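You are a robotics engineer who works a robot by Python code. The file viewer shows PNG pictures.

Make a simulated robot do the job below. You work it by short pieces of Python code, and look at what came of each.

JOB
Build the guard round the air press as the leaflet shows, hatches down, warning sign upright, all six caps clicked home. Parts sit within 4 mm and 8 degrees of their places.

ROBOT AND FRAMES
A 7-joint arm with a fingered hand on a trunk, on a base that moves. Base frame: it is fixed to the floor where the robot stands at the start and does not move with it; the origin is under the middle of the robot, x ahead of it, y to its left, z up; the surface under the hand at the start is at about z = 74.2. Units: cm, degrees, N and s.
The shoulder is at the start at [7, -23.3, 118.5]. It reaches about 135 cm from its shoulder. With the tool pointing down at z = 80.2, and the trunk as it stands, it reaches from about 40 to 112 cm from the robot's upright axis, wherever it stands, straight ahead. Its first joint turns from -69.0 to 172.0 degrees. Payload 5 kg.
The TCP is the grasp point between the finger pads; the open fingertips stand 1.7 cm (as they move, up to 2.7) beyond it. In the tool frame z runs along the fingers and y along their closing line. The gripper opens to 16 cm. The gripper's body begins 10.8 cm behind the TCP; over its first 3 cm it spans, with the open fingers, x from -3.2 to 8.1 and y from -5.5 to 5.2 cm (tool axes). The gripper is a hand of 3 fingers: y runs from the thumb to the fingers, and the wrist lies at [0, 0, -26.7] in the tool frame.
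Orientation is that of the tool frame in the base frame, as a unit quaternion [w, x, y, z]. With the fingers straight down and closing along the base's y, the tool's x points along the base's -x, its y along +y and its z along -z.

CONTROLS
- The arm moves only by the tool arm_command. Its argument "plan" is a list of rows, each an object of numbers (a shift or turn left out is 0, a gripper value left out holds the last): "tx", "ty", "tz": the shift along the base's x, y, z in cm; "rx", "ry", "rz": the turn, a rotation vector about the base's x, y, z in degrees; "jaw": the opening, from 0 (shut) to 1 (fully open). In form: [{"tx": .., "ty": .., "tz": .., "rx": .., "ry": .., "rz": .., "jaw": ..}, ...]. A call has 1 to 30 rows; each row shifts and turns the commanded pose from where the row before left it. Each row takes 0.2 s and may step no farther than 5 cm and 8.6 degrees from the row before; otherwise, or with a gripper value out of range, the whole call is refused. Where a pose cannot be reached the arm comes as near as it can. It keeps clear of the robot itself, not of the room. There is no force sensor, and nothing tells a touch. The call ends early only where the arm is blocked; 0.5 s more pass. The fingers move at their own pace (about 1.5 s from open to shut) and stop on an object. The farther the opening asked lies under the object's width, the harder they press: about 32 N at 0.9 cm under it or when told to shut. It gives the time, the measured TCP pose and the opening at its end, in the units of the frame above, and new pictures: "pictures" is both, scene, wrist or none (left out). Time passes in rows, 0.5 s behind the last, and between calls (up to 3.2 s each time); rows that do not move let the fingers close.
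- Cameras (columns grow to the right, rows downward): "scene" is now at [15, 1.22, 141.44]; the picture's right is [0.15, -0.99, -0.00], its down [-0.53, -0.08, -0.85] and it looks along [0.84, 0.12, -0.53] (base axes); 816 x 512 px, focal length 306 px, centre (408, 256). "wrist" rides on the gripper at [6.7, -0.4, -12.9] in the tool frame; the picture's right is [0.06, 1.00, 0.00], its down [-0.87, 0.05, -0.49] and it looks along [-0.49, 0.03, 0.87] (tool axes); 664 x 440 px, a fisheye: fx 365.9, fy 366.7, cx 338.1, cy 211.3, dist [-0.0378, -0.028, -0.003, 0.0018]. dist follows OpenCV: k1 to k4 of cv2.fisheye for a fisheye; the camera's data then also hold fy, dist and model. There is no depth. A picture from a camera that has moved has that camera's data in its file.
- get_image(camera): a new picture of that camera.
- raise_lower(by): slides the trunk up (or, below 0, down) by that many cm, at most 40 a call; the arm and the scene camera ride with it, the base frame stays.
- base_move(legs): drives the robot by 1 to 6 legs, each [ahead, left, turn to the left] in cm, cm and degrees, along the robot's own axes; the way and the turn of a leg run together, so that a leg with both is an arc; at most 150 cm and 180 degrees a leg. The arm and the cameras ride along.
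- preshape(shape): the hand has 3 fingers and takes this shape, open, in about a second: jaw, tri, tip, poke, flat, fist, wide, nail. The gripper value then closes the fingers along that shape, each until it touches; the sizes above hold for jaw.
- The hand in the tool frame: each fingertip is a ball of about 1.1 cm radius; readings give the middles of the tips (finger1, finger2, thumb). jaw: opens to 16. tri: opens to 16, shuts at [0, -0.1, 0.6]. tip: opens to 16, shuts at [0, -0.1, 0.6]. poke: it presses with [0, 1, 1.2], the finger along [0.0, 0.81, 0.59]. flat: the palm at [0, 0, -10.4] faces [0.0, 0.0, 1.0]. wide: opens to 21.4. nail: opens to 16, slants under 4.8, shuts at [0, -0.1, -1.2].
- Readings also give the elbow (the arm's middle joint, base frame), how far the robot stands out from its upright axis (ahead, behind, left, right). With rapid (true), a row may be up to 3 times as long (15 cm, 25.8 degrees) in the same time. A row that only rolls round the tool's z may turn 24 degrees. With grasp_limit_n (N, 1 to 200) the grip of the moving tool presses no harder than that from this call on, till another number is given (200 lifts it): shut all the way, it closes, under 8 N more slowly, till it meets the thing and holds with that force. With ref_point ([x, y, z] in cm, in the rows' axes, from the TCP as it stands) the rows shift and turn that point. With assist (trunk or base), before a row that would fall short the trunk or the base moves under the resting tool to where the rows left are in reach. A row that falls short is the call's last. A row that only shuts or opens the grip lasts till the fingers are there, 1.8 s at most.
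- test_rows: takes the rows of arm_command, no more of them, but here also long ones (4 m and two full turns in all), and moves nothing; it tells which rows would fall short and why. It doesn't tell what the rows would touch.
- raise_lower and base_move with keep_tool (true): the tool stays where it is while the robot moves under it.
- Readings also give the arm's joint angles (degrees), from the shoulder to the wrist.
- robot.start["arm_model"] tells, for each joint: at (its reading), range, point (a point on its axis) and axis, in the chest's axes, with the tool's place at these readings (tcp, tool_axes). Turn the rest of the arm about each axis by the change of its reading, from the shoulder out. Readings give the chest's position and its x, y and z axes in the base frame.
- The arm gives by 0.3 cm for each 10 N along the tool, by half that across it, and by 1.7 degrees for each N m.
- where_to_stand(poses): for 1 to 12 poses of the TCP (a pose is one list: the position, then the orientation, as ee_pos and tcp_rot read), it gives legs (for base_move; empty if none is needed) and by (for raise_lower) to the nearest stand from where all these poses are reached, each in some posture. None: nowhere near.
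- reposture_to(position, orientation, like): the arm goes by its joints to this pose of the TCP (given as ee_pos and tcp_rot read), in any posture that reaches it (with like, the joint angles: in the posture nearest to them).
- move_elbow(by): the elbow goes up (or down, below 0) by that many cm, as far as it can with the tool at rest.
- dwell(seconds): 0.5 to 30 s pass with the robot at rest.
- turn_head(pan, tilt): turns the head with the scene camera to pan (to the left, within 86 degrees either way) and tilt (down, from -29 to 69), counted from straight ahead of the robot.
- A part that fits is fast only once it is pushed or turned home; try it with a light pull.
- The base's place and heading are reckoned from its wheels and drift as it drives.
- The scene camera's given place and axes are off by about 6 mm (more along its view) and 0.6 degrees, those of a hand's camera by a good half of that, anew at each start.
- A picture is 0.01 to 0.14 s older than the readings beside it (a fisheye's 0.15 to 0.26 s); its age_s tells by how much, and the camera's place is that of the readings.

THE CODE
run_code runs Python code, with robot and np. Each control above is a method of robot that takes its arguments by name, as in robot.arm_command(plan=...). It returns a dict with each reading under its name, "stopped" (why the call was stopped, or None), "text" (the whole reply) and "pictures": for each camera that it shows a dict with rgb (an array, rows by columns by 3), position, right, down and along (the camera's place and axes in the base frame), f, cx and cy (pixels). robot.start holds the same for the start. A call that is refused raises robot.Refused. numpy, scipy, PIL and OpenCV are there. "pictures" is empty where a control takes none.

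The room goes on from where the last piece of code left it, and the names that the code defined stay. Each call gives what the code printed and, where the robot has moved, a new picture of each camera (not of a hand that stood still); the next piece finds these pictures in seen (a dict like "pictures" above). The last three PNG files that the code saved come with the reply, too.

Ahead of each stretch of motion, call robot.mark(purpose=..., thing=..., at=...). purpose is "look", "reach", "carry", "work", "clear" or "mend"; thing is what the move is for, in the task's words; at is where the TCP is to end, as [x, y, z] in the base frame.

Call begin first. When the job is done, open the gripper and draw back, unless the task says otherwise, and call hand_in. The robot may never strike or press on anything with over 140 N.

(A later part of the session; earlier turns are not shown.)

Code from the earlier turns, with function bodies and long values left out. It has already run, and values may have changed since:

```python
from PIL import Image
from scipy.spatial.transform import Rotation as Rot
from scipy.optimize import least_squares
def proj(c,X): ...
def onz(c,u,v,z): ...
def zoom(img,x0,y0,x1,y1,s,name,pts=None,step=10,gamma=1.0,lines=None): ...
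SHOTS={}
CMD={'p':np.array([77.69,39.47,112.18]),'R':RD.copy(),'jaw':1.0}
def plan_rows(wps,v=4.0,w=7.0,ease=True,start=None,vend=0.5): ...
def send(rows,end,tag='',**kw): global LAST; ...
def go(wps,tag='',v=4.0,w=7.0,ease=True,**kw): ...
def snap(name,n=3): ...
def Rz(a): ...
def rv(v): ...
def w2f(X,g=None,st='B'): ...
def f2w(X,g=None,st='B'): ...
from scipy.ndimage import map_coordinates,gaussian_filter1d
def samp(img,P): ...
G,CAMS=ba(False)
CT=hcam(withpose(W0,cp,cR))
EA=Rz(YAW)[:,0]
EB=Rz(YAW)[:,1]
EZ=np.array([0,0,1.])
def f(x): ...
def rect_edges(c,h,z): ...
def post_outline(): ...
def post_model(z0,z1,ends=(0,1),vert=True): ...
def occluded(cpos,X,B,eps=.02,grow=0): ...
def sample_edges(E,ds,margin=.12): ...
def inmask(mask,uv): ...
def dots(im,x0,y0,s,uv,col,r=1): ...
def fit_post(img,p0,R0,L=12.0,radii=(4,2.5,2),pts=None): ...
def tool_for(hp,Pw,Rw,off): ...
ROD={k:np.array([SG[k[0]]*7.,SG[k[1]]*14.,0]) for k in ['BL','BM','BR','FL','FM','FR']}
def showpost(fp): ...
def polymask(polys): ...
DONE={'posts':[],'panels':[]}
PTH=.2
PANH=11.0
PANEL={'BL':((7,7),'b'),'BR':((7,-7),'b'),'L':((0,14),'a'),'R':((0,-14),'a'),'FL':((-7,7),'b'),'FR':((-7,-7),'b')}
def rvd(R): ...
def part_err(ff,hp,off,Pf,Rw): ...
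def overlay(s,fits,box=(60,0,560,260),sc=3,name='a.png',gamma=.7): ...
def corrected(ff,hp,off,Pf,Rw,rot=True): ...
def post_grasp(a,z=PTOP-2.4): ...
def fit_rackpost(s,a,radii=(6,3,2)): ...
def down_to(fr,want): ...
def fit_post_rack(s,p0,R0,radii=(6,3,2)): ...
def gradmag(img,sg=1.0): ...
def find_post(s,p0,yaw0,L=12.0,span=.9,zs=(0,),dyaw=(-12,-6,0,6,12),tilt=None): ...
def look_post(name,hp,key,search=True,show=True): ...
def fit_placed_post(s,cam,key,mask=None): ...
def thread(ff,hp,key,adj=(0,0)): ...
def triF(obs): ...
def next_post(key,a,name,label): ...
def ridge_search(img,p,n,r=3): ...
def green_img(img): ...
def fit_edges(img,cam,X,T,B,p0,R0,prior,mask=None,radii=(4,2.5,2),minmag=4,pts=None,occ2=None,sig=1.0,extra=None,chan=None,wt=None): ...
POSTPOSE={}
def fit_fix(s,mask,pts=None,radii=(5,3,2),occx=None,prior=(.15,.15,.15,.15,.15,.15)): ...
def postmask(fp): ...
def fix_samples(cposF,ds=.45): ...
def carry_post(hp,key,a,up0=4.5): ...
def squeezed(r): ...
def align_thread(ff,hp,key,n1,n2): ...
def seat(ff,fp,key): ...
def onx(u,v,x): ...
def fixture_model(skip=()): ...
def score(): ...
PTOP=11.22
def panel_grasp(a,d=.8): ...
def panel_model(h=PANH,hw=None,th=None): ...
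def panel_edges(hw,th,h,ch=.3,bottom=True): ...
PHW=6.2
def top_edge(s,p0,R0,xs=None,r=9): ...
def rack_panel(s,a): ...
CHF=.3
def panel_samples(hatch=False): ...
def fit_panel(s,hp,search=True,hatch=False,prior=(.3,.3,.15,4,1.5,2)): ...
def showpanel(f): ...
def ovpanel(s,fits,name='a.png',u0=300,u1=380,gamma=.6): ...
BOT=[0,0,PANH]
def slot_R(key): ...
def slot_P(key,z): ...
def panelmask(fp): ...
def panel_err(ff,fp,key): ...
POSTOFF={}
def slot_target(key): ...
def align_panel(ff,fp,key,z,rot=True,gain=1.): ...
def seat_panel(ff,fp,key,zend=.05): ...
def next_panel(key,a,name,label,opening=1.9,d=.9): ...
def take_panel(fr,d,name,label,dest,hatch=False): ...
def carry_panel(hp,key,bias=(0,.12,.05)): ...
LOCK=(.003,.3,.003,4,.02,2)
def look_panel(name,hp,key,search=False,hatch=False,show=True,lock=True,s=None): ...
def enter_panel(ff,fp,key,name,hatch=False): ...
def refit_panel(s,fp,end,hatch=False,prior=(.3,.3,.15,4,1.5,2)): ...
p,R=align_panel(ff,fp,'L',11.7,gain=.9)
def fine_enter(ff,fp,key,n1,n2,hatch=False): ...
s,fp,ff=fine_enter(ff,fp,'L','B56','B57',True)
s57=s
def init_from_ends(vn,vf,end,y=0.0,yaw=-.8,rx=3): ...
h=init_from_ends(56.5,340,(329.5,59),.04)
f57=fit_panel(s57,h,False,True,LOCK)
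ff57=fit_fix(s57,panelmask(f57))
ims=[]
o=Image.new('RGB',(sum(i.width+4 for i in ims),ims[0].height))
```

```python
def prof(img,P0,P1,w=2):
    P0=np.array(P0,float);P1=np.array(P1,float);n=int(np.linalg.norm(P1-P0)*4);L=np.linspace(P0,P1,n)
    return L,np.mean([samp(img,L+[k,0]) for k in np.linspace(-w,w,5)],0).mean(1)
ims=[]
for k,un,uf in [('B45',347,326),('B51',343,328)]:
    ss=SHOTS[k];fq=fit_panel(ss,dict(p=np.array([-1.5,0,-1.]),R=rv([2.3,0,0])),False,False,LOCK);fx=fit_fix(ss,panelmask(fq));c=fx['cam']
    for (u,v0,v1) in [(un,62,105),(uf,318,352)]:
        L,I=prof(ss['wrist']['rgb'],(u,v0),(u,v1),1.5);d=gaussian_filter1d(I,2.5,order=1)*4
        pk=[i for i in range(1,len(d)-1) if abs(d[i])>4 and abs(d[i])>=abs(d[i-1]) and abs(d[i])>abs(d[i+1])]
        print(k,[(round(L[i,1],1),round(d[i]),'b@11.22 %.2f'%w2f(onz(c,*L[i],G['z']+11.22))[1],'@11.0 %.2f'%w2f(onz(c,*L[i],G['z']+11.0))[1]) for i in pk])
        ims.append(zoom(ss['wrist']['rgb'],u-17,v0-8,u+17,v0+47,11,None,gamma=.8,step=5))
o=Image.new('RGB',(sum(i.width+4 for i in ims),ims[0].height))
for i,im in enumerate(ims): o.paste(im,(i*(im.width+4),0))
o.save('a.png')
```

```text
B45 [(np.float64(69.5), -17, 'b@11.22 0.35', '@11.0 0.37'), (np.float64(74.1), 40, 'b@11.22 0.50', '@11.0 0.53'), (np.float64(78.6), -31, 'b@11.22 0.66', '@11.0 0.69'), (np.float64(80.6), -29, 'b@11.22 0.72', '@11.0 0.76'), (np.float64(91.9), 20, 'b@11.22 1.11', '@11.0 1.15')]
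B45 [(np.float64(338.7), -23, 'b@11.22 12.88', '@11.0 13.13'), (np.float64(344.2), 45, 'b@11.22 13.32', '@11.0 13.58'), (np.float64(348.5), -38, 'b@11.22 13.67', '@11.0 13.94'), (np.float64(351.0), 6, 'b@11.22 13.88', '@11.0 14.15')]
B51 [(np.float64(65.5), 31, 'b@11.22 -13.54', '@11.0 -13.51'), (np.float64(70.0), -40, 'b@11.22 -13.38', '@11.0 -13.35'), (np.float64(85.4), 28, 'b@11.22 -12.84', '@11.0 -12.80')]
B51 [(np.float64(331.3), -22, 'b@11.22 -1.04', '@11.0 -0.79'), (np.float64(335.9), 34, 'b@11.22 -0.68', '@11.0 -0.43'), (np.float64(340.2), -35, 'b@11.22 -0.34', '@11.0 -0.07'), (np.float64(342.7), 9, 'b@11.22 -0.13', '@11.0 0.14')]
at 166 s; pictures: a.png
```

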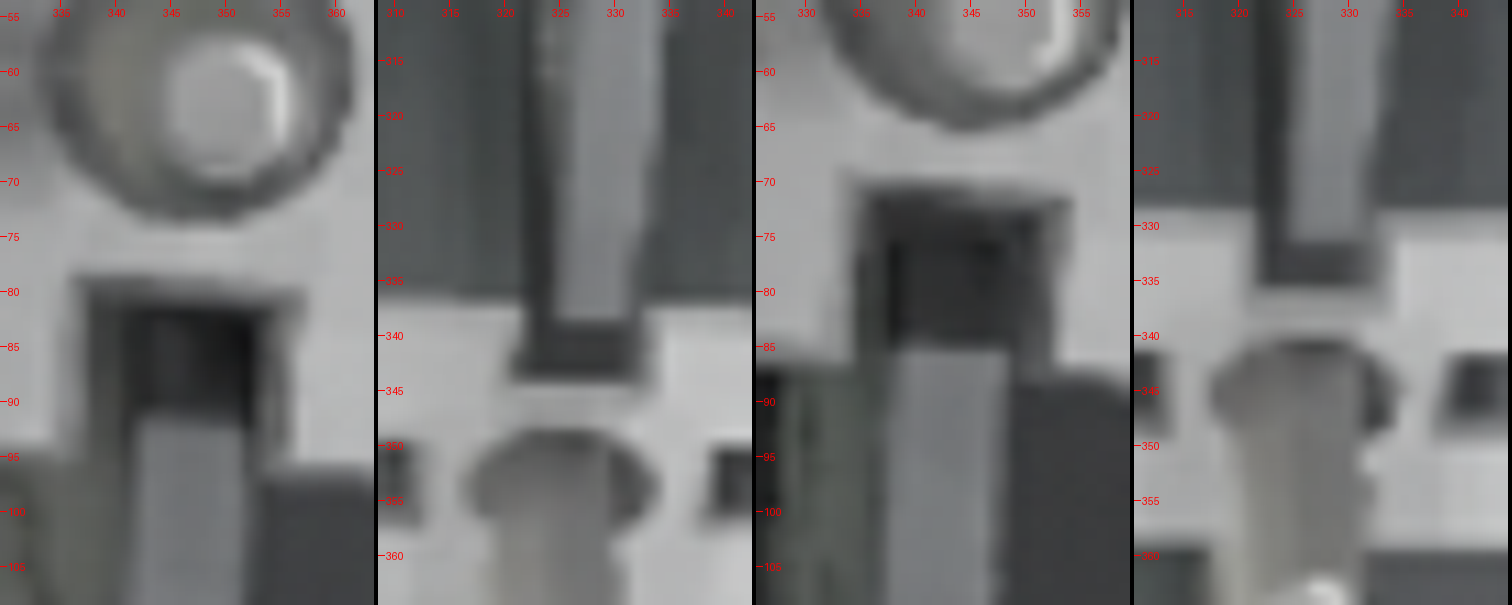

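```python
PANH=11.2;BOT=[0,0,PANH];SLD=.55;POSTPOSE['BL']=-1.2
robot.mark(purpose='mend',thing='first hatch panel, far corner into its slot',at=list(CMD['p']))
r=go([(CMD['p']+.65*EZ,None,None)],'ease',v=.4,ease=False)
s=snap('B58');h=dict(p=f57['p'],R=f57['R'])
s,fp,ff=look_panel('B58',h,'L',hatch=True,s=s);print(panel_err(ff,fp,'L'))
im1=zoom(s['wrist']['rgb'],305,35,360,85,13,None,gamma=.8,step=5);im2=zoom(s['wrist']['rgb'],295,212,350,262,13,None,gamma=.8,step=5)
im=Image.new('RGB',(im1.width*2,im1.height));im.paste(im1,(0,0));im.paste(im2,(im1.width,0));im.save('b.png')
```

```text
ease t 166.7 cmd [72.71 43.09 95.33] meas-cmd [0.03 0.29 0.04] rot [ 0.21 -0.15  0.21] open 0.0 stopped None trunk 28.5
panel in hand [-0.64  0.03 -1.52] [ 3.92 -5.91 -1.15] sd [0.   0.01 0.   0.16 0.02 0.12] n 114 med 0.31 bottom [-1.8  -0.73  9.6 ]
fix [-0.07 -0.1  -0.03 -0.09 -0.04  0.02] 347 0.29 tool-cmd [0.03 0.25 0.05]
foot [ 0.22 -0.04 10.59] turn [-0.53 -5.46  0.42]
[array([ 0.25, -0.09, 10.  ]), array([ 0.19,  0.03, 11.18])]
at 167 s; pictures: scene, wrist, a.png, b.png
```

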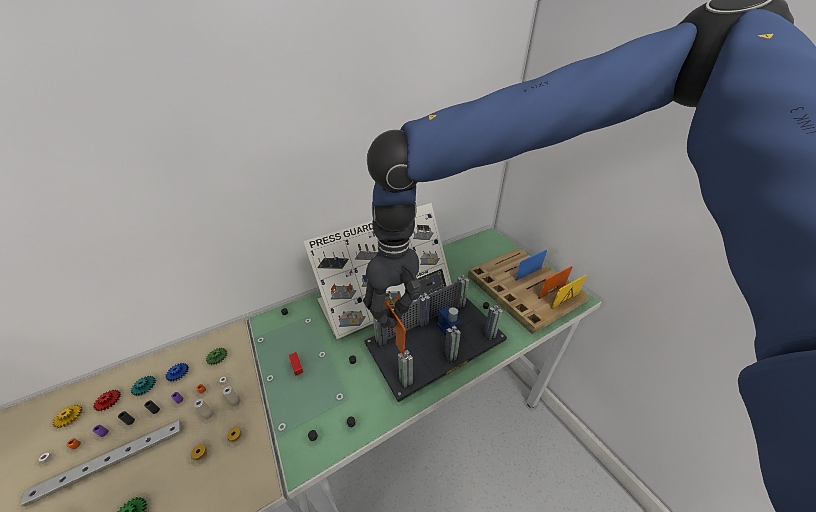

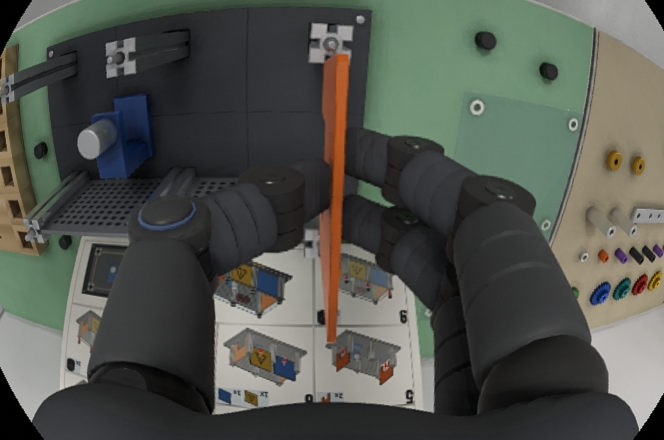

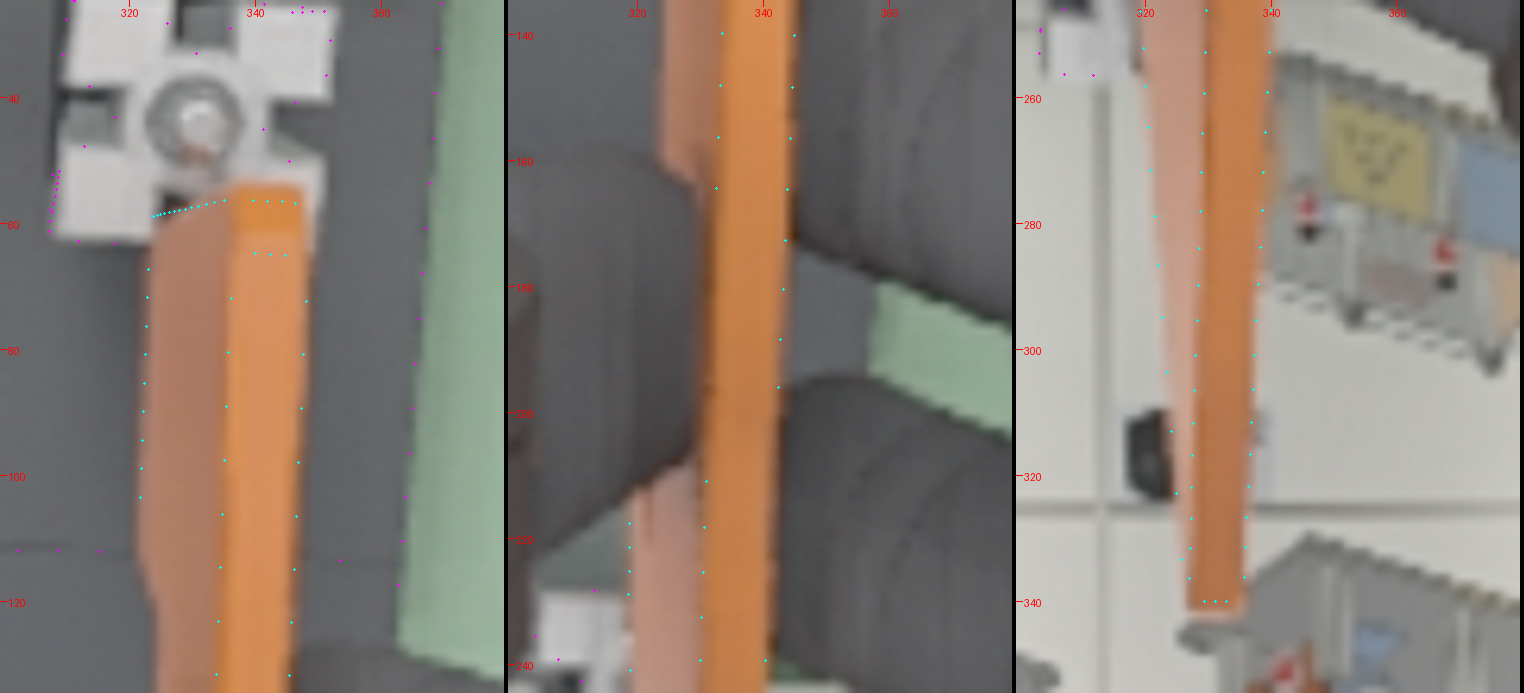

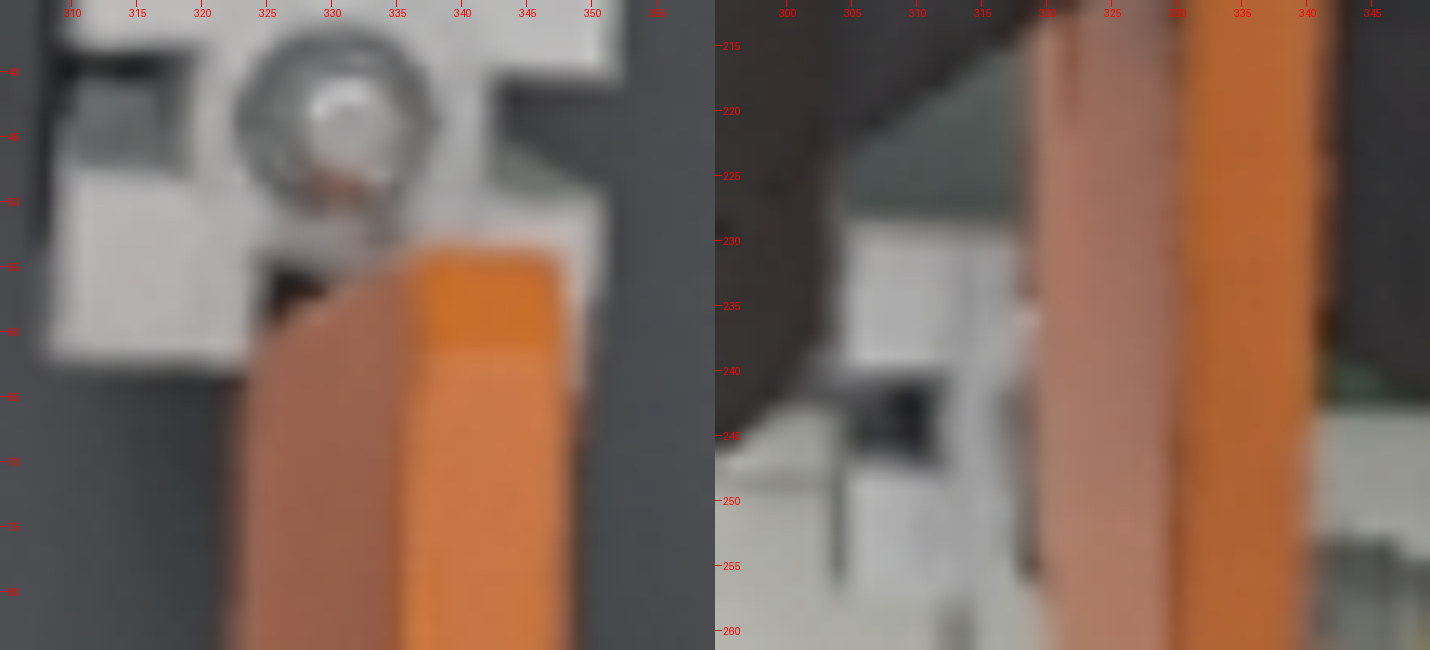

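```python
for ve in (59,60,61):
    h=init_from_ends(53.8,341.3,(327.3,ve),.04);f58=fit_panel(s,h,False,True,LOCK);showpanel(f58);print(panel_err(ff,f58,'L'))
h=init_from_ends(53.8,341.3,(327.3,60),.04);fp=fit_panel(s,h,False,True,LOCK)
ovpanel(s,[fp,ff],'a.png')
# scene camera: refine its pose on the fixture, then lay the panel model over it
def fit_scene(s):
    c=s['scene'];R0=Rz(G['FB'][2]);X,T,B,occ,ch,wt=fix_samples(w2f(c['position']));k=ch!=2
    return fit_edges(c['rgb'],c,X[k],T[k],B,f2w([0,0,0]),R0,[1,1,1,1,1,1],None,(5,3,2,1.5),3,None,occ,chan=ch[k],wt=wt[k])
fs=fit_scene(s);print(fs['x'],fs['n'],fs['med'])
E,B=panel_edges(PHW,PTH,PANH);Xp=np.vstack([np.linspace(a,b,14) for a,b in E]);Xf=w2f(ff['tp']+(fp['p']+Xp@fp['R'].T)@ff['tR'].T)
im=zoom(s['scene']['rgb'],360,280,440,395,9,None,gamma=.7);dots(im,360,280,9,fs['uv'],(255,0,255));dots(im,360,280,9,proj(s['scene'],Xf@fs['R'].T+fs['p']),(0,255,255));im.save('b.png')
```

```text
panel in hand [-0.53  0.03 -1.64] [ 3.79 -6.45 -1.1 ] sd [0.   0.01 0.   0.15 0.02 0.12] n 116 med 0.34 bottom [-1.79 -0.7   9.46]
[array([ 0.25, -0.06, 10.08]), array([ 0.18,  0.03, 11.37])]
panel in hand [-0.53  0.03 -1.61] [ 3.84 -6.8  -1.09] sd [0.   0.01 0.   0.15 0.02 0.11] n 117 med 0.3 bottom [-1.86 -0.71  9.49]
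[array([ 0.32, -0.07, 10.01]), array([ 0.25,  0.03, 11.39])]
panel in hand [-0.53  0.03 -1.58] [ 3.9  -7.16 -1.11] sd [0.   0.01 0.   0.15 0.02 0.11] n 117 med 0.27 bottom [-1.93 -0.72  9.51]
[array([ 0.4 , -0.08,  9.95]), array([ 0.31,  0.02, 11.4 ])]
[ 0.15  0.17 -0.25 -0.17  0.81  0.58] 396 0.310362526111289
at 167 s; pictures: a.png, b.png
```

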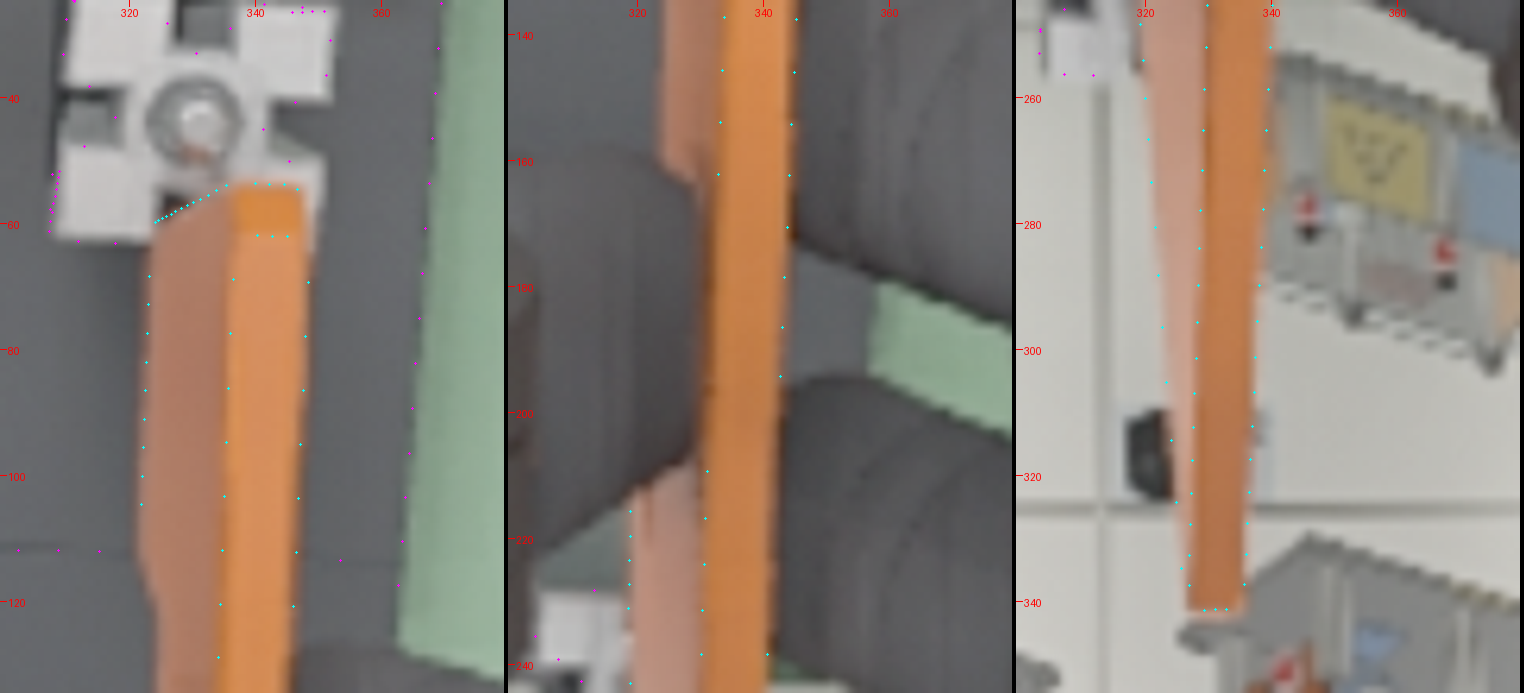

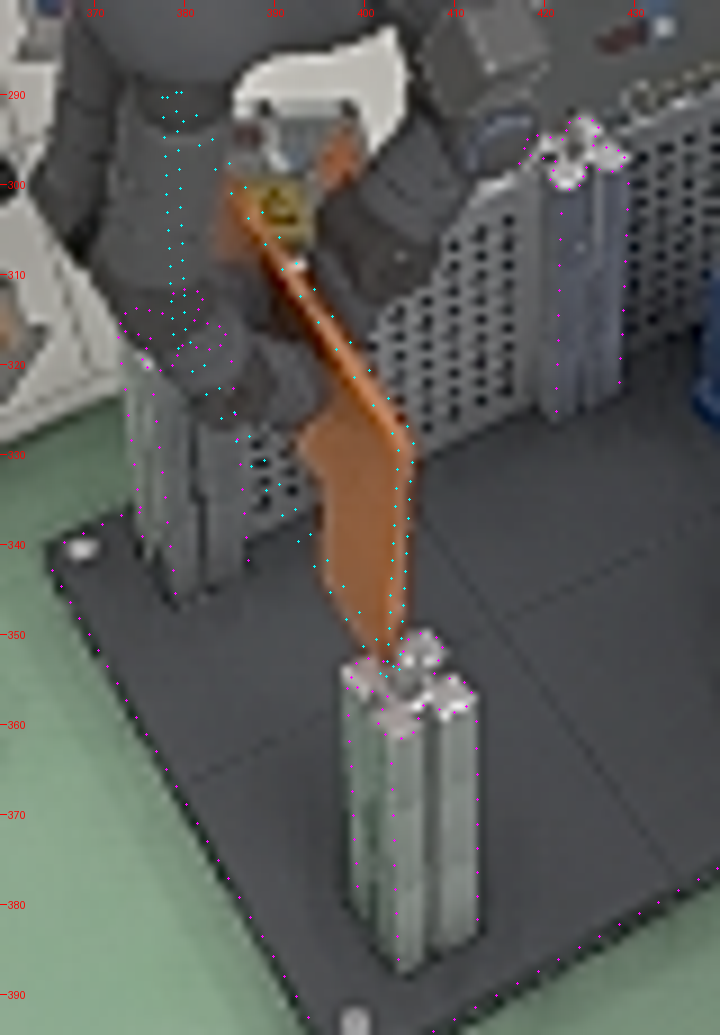

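```python
def pivot_wps(ff,piv_f,shift,axis,ang,n):
    """shift, then turn about a fixture-frame point; returned in commanded coordinates"""
    off=CMD['p']-ff['tp'];piv=f2w(piv_f)+off;p=CMD['p']+shift;R=CMD['R'];w=[(p,R,None)]
    for i in range(1,n+1):
        Q=rv(axis*ang*i/n);w.append((piv+Q@(p-piv),Q@R,None))
    return w
w=pivot_wps(ff,np.array([-6.3,14,11.2]),-.33*EA,EB,3.6,4)
rows=[];st=CMD
for x in w:
    rr_,st=plan_rows([x],v=.4,w=1.0,ease=False,start=st);rows+=rr_
r=send(rows,st,'pivotL')
s,fp2,ff=look_panel('B59',fp,'L',hatch=True);print(panel_err(ff,fp2,'L'))
```

```text
pivotL t 168.1 cmd [72.93 43.12 95.03] meas-cmd [-0.01  0.04  0.11] rot [ 0.16 -0.42  0.19] open 0.0 stopped None trunk 28.5
panel in hand [-0.53  0.   -1.61] [ 3.41 -6.81 -1.14] sd [0.   0.01 0.   0.14 0.02 0.12] n 119 med 0.37 bottom [-1.86 -0.65  9.49]
fix [-0.04 -0.06 -0.18 -0.02 -0.09  0.05] 332 0.38 tool-cmd [-0.06  0.16  0.2 ]
foot [-0.16 -0.09 10.45] turn [-0.25 -2.91  0.37]
[array([-0.16, -0.13, 10.14]), array([-0.17, -0.03, 10.77])]
at 168 s; pictures: scene, wrist, a.png
```

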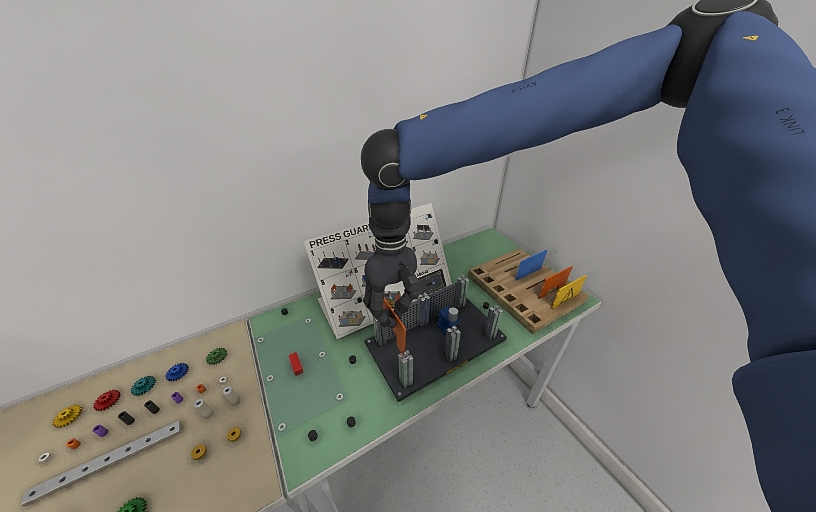

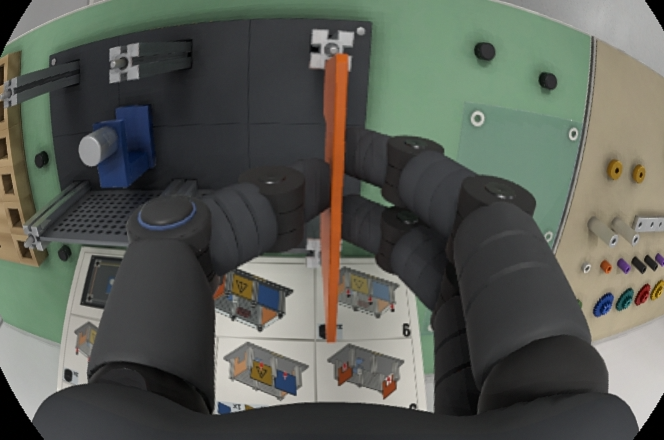

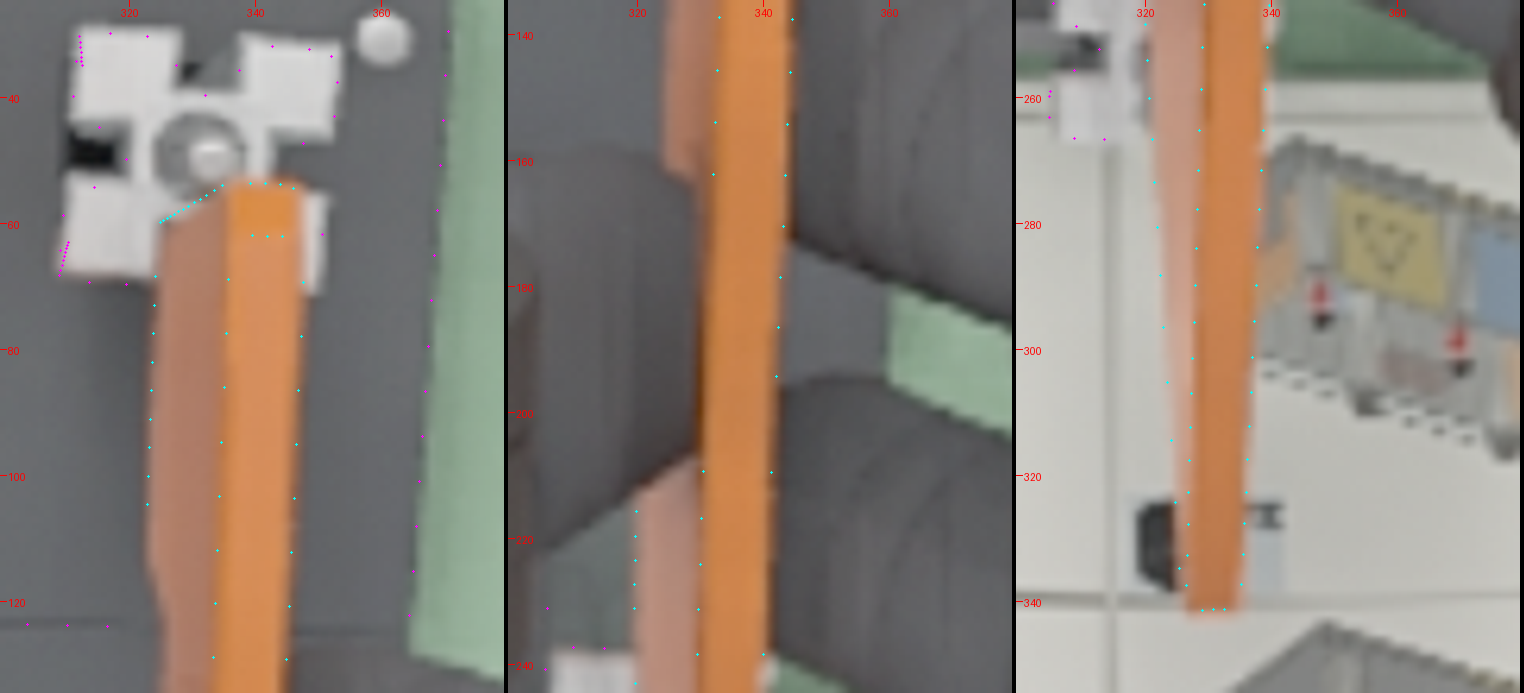

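```python
fp=fp2
w=pivot_wps(ff,np.array([-6.3,14,11.2]),.05*EA+.06*EB,EB,2.9,3)[1:]
w.append((w[-1][0]-.9*EZ+.05*EA,w[-1][1],None))
rows=[];st=CMD
for x in w:
    rr_,st=plan_rows([x],v=.5,w=1.0,ease=False,start=st);rows+=rr_
r=send(rows,st,'pivotL2')
s,fp,ff=look_panel('B60',fp,'L',hatch=True);print(panel_err(ff,fp,'L'))
```

```text
pivotL2 t 169.7 cmd [73.46 43.25 93.86] meas-cmd [-0.15  0.16  0.06] rot [ 0.12 -0.09  0.06] open 0.0 stopped None trunk 28.5
panel in hand [-0.53  0.03 -1.61] [ 4.21 -6.8  -1.22] sd [0.   0.01 0.   0.16 0.02 0.12] n 117 med 0.35 bottom [-1.86 -0.78  9.48]
fix [-0.08 -0.07 -0.13 -0.07 -0.05  0.04] 323 0.33 tool-cmd [-0.03  0.26  0.23]
foot [-0.12 -0.05  9.27] turn [-0.96  0.32  0.48]
[array([-0.12, -0.1 ,  9.31]), array([-0.12,  0.02,  9.24])]
at 170 s; pictures: scene, wrist, a.png
```

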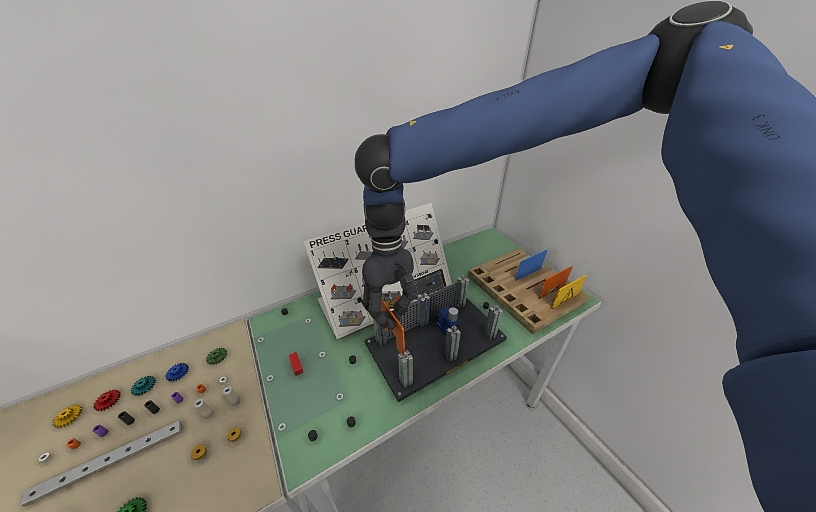

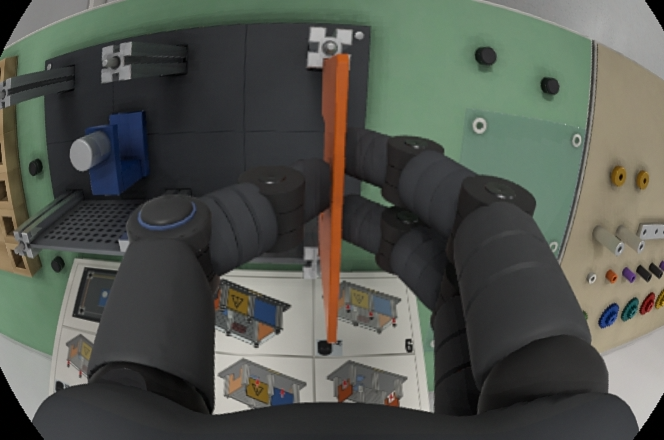

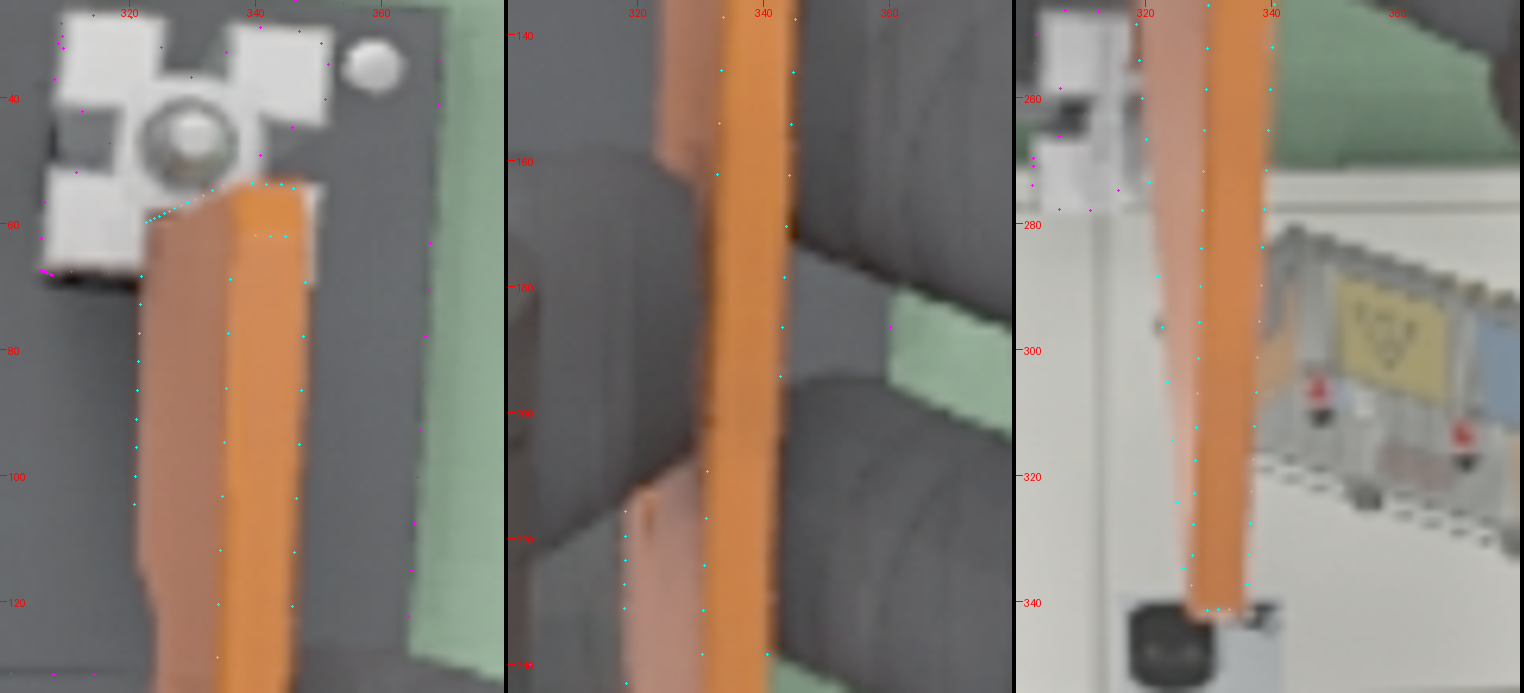

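```python
robot.mark(purpose='carry',thing='first hatch panel down the left slots',at=list(CMD['p']-9.2*EZ))
r=seat_panel(ff,fp,'L',.0)
s,fp,ff=look_panel('B61',fp,'L',hatch=True,show=False)
zoom(s['wrist']['rgb'],250,0,450,420,2.5,'b.png',gamma=.7,step=0)
```

```text
seatL t 171.6 cmd [73.52 43.18 84.59] meas-cmd [0.06 0.28 0.13] rot [0.12 0.02 0.06] open 0.0 stopped None trunk 28.5
panel in hand [-0.53  0.   -1.61] [ 3.46 -6.82 -1.36] sd [0.   0.01 0.   0.14 0.02 0.11] n 117 med 0.35 bottom [-1.86 -0.66  9.49]
fix [-0.11  0.03 -0.18 -0.06  0.05  0.07] 270 0.33 tool-cmd [-0.05  0.26  0.34]
foot [-0.09 -0.01  0.11] turn [-0.2   0.31  0.51]
at 172 s; pictures: scene, wrist, b.png
```

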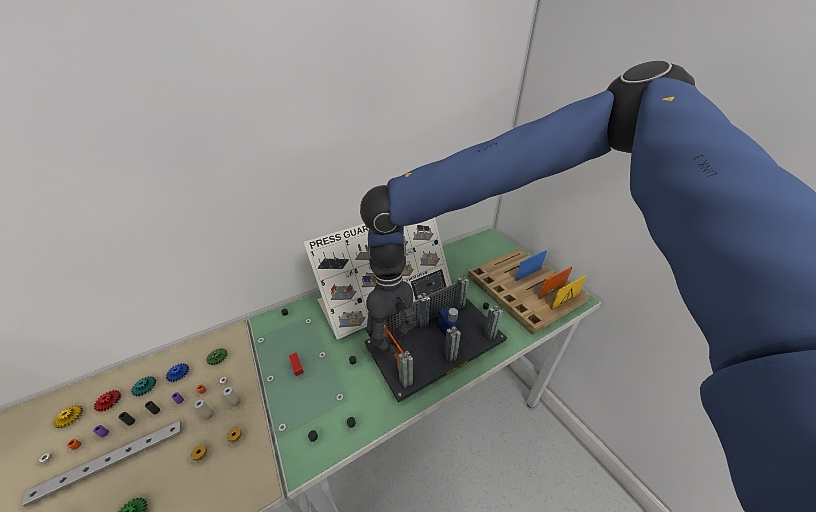

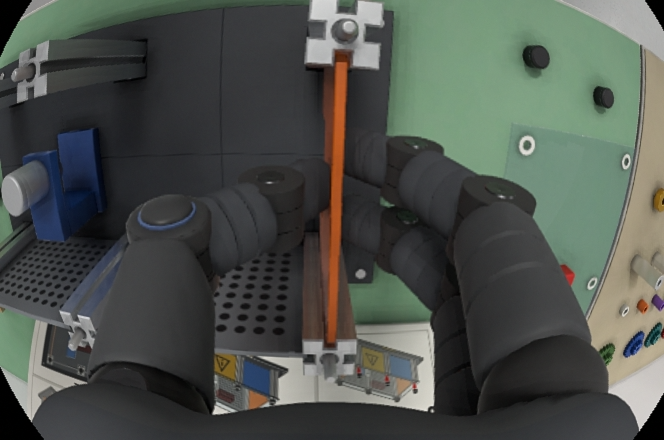

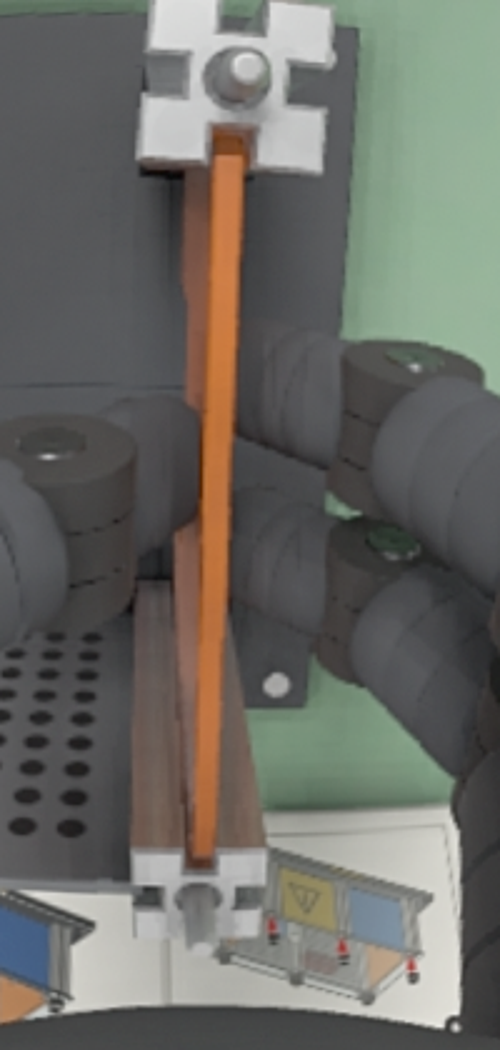

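```python
s,fr=next_panel('L',-5,'B62','second hatch panel',1.7,.7)
assert fr['q']>.7 and abs(fr['p'][1])<.6
s,fp=take_panel(fr,.65,'B63','second hatch panel to the right slots','R',hatch=True)
```

```text
rel t 173.0 cmd [73.52 43.18 84.59] meas-cmd [ 0.02  0.2  -0.11] rot [ 0.11  0.02 -0.06] open 1.61 stopped None trunk 28.5
pre t 176.6 cmd [ 77.06 -14.81  88.95] meas-cmd [-0.01  0.34  0.05] rot [0.49 0.03 0.1 ] open 1.57 stopped None trunk 28.5
wall 26.415587377449672 [112.9, 50.5, -131.0, 83.1, -68.7, 17.0, -85.2]
rack panel pred [-1.19 -0.31  3.72] found [-1.19 -0.27  3.72] [-0.05  0.5   0.19] 0.96
down t 177.9 cmd [ 77.35 -15.08  84.58] meas-cmd [-0.03  0.11 -0.03] rot [ 0.32  0.02 -0.06] open 1.57 stopped None trunk 28.5
grip t 179.3 cmd [ 77.35 -15.08  84.58] meas-cmd [-0.03  0.12 -0.03] rot [ 0.32  0.02 -0.06] open 0.0 stopped None trunk 28.5
[[1.53, 1.14, 0.58], [-1.5, 1.1, 0.66], [0.05, -1.04, 0.33]]
lift t 181.3 cmd [ 76.94 -12.11  92.58] meas-cmd [0.08 0.25 0.17] rot [ 0.32  0.02 -0.06] open 0.0 stopped None trunk 28.5
panel in hand [-1.72  0.03 -0.84] [1.86 0.59 0.01] sd [0.03 0.01 0.03 0.12 0.21 0.1 ] n 120 med 0.2 bottom [-1.61 -0.33 10.35]
at 181 s; pictures: scene, wrist, a.png
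```

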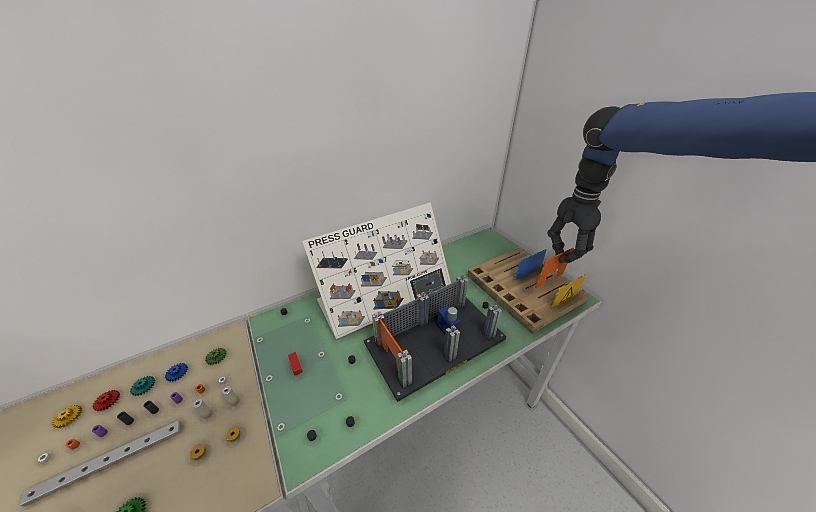

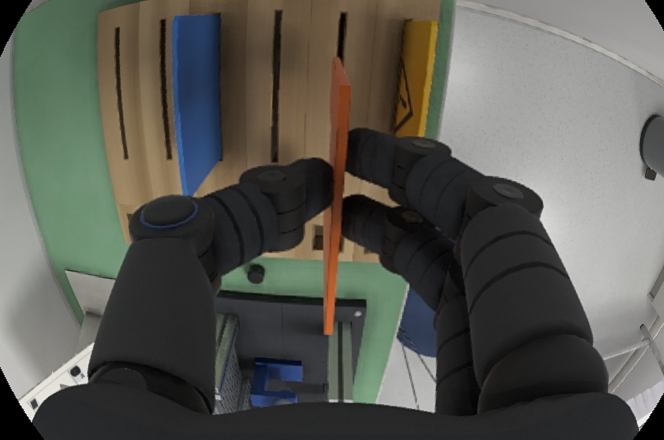

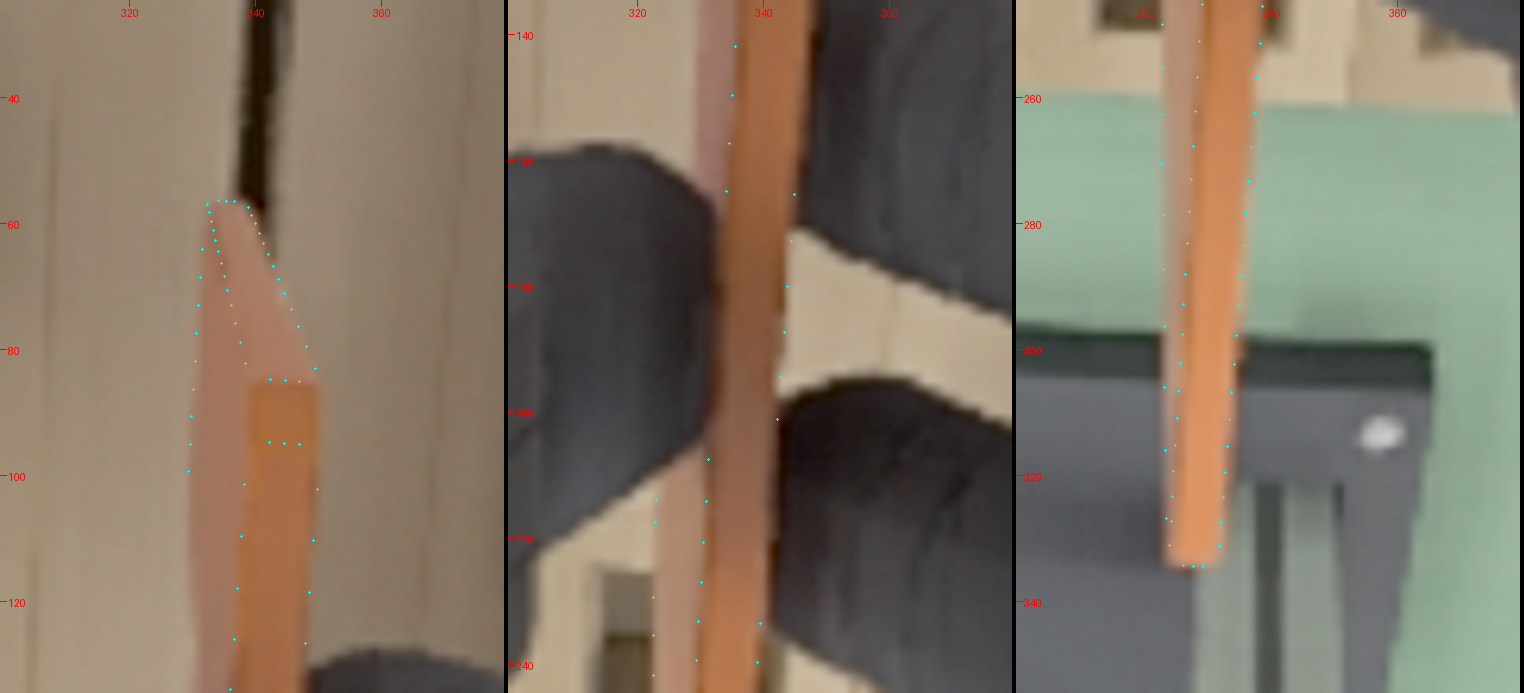

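```python
TILT=4.;NC=[PHW,0,PANH];FC=[-PHW,0,PANH]
def tilt_target(key,z,back=.14):
    c,Rw=slot_target(key);ux=Rz(-G['FB'][2])@Rw[:,0]
    return c+ux*(PHW-back)+[0,0,z],Rw@rv([0,-TILT,0])
def carry_panel(hp,key,bias=(0,.15,.1)):
    Pn,Rt=tilt_target(key,13.3)
    tp,tR=tool_for(hp,f2w(Pn),Rt,NC);tp=tp-bias
    p0=CMD['p'].copy();m=p0+7*EB;m[2]=tp[2]+.8;d=tp-m;d[2]=0;m2=tp-d*min(.25,4/np.linalg.norm(d));m2[2]=tp[2]+.8
    Rm=Rot.from_rotvec(.85*Rot.from_matrix(tR@CMD['R'].T).as_rotvec()).as_matrix()@CMD['R']
    rows,end=plan_rows([(m,None,None),(m2,Rm,None),(tp,tR,None)],v=3.5,w=7)
    return send(rows+[dict(tx=0.)],end,'over'+key)
def corners(ff,fp,key):
    """near and far lower corner: (toward the near floor, across, height), from their seated places"""
    c,Rw=slot_target(key);M=Rz(-G['FB'][2])@Rw;o=[]
    for pt,sx in ((NC,1),(FC,-1)):
        w=w2f(ff['tp']+ff['tR']@(fp['p']+fp['R']@np.array(pt)));d=w-(c+M[:,0]*sx*PHW);o.append(np.array([d@M[:,0],d@M[:,1],w[2]]))
    return o
HP=fp
r=carry_panel(HP,'R');print(r['joint angles'])
s,fp,ff=look_panel('B64',HP,'R',hatch=True);print(corners(ff,fp,'R'))
mk=panelmask(fp)
f1=fit_placed_post(s,ff['cam'],'FR',mk)
s51=SHOTS['B51'];fq=fit_panel(s51,dict(p=np.array([-1.37,0,-.91]),R=rv([2.2,0,0])),False,False,LOCK);fx=fit_fix(s51,panelmask(fq));f2=fit_placed_post(s51,fx['cam'],'BR',panelmask(fq))
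```

```text
overR t 185.2 cmd [75.73 15.2  98.97] meas-cmd [-0.21  0.    0.14] rot [ 0.23 -0.25  0.36] open 0.0 stopped None trunk 28.5
[116.9, 46.9, -116.4, 113.3, -72.2, 12.4, 38.3]
panel in hand [-1.72  0.05 -0.84] [2.39 0.59 0.01] sd [0.   0.01 0.   0.13 0.02 0.1 ] n 126 med 0.26 bottom [-1.61 -0.42 10.35]
fix [-0.03  0.01  0.05  0.08 -0.06 -0.04] 312 0.29 tool-cmd [-0.17  0.04  0.14]
foot [-0.02 -0.15 13.79] turn [-0.44 -4.22  0.34]
[array([ 0.  , -0.19, 13.33]), array([ 0.03, -0.12, 14.24])]
FR top [-0.04 -0.01 11.11] turn [-0.06 -0.01 -1.05] sd [0.02 0.02 0.2 ] 95 0.1
BR top [ 0.01 -0.01 11.19] turn [-0.03 -0.02 -1.79] sd [0.01 0.01 0.07] 53 0.37
at 185 s; pictures: scene, wrist, a.png
```

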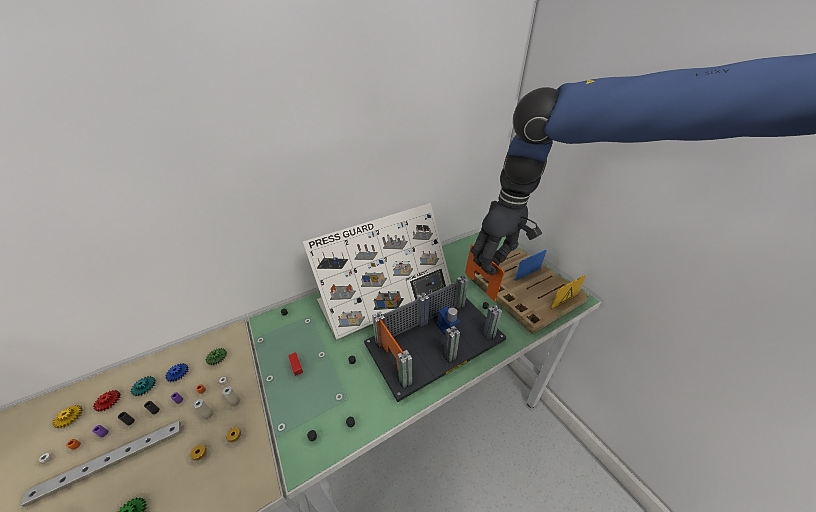

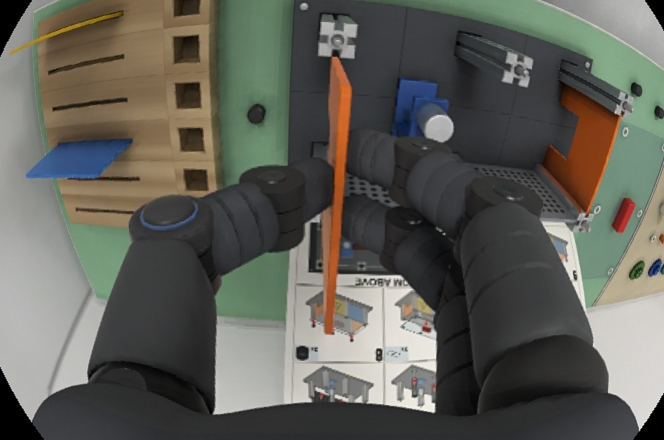

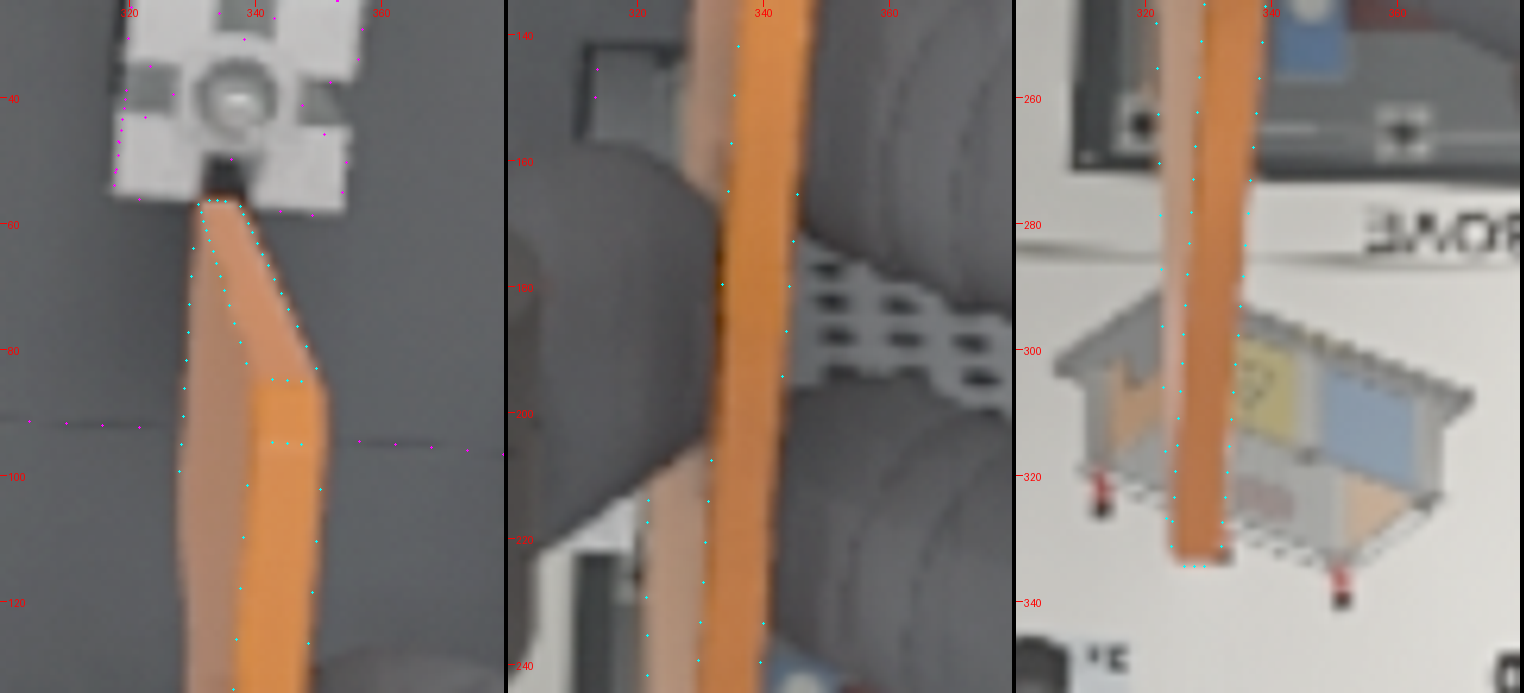

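```python
POSTPOSE.update(FR=-1.1,BR=-1.9)
def align_tilt(ff,fp,key,z,rot=True,gain=.85):
    Pn,Rt=tilt_target(key,z);p,R=corrected(ff,fp,NC,Pn,Rt,rot)
    if not rot: p[:2]=CMD['p'][:2]+gain*(p[:2]-CMD['p'][:2])
    return p,R
def hover(ff,fp,key,n,hatch=False):
    p,R=align_tilt(ff,fp,key,11.6)
    go([(p+1.0*EZ,R,None),(p,None,None)],'align'+key,v=.8,ease=False)
    s,fp,ff=look_panel(n,fp,key,hatch=hatch);c=corners(ff,fp,key);print(c)
    for i in range(2):
        if abs(c[0][1])<.055 and abs(c[1][1])<.09 and -.3<c[0][0]<.02: break
        p,R=align_tilt(ff,fp,key,11.55,rot=abs(c[0][1]-c[1][1])>.07)
        go([(p,R,None)],'fine'+key,v=.45,ease=False)
        s,fp,ff=look_panel(n+'f%d'%i,fp,key,hatch=hatch);c=corners(ff,fp,key);print(c)
    return s,fp,ff
s,fp,ff=hover(ff,fp,'R','B65',True)
```

```text
alignR t 186.3 cmd [75.9  15.3  97.23] meas-cmd [-0.06  0.15  0.22] rot [-0.19 -0.53  0.29] open 0.01 stopped None trunk 28.5
panel in hand [-1.72  0.05 -0.84] [ 2.35  0.59 -0.  ] sd [0.   0.01 0.   0.13 0.02 0.1 ] n 126 med 0.28 bottom [-1.61 -0.41 10.35]
fix [ 0.02  0.01 -0.05 -0.   -0.07 -0.05] 313 0.3 tool-cmd [-0.08  0.18  0.19]
foot [ 0.25  0.09 12.09] turn [-0.22 -4.1   0.04]
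[array([-0.27,  0.09, 11.64]), array([-0.23,  0.1 , 12.53])]
fineR t 187.0 cmd [75.8  15.22 97.14] meas-cmd [-0.16  0.14  0.05] rot [-0.19 -0.53  0.29] open 0.0 stopped None trunk 28.5
panel in hand [-1.72  0.05 -0.84] [ 2.26  0.58 -0.21] sd [0.   0.01 0.   0.12 0.02 0.09] n 124 med 0.26 bottom [-1.61 -0.4  10.35]
fix [-0.09  0.02 -0.13 -0.02 -0.01  0.04] 308 0.33 tool-cmd [-0.06  0.15  0.16]
foot [ 0.17 -0.   11.96] turn [-0.16 -4.17  0.26]
[array([-0.18, -0.03, 11.51]), array([-0.15,  0.03, 12.41])]
at 187 s; pictures: scene, wrist, a.png
```

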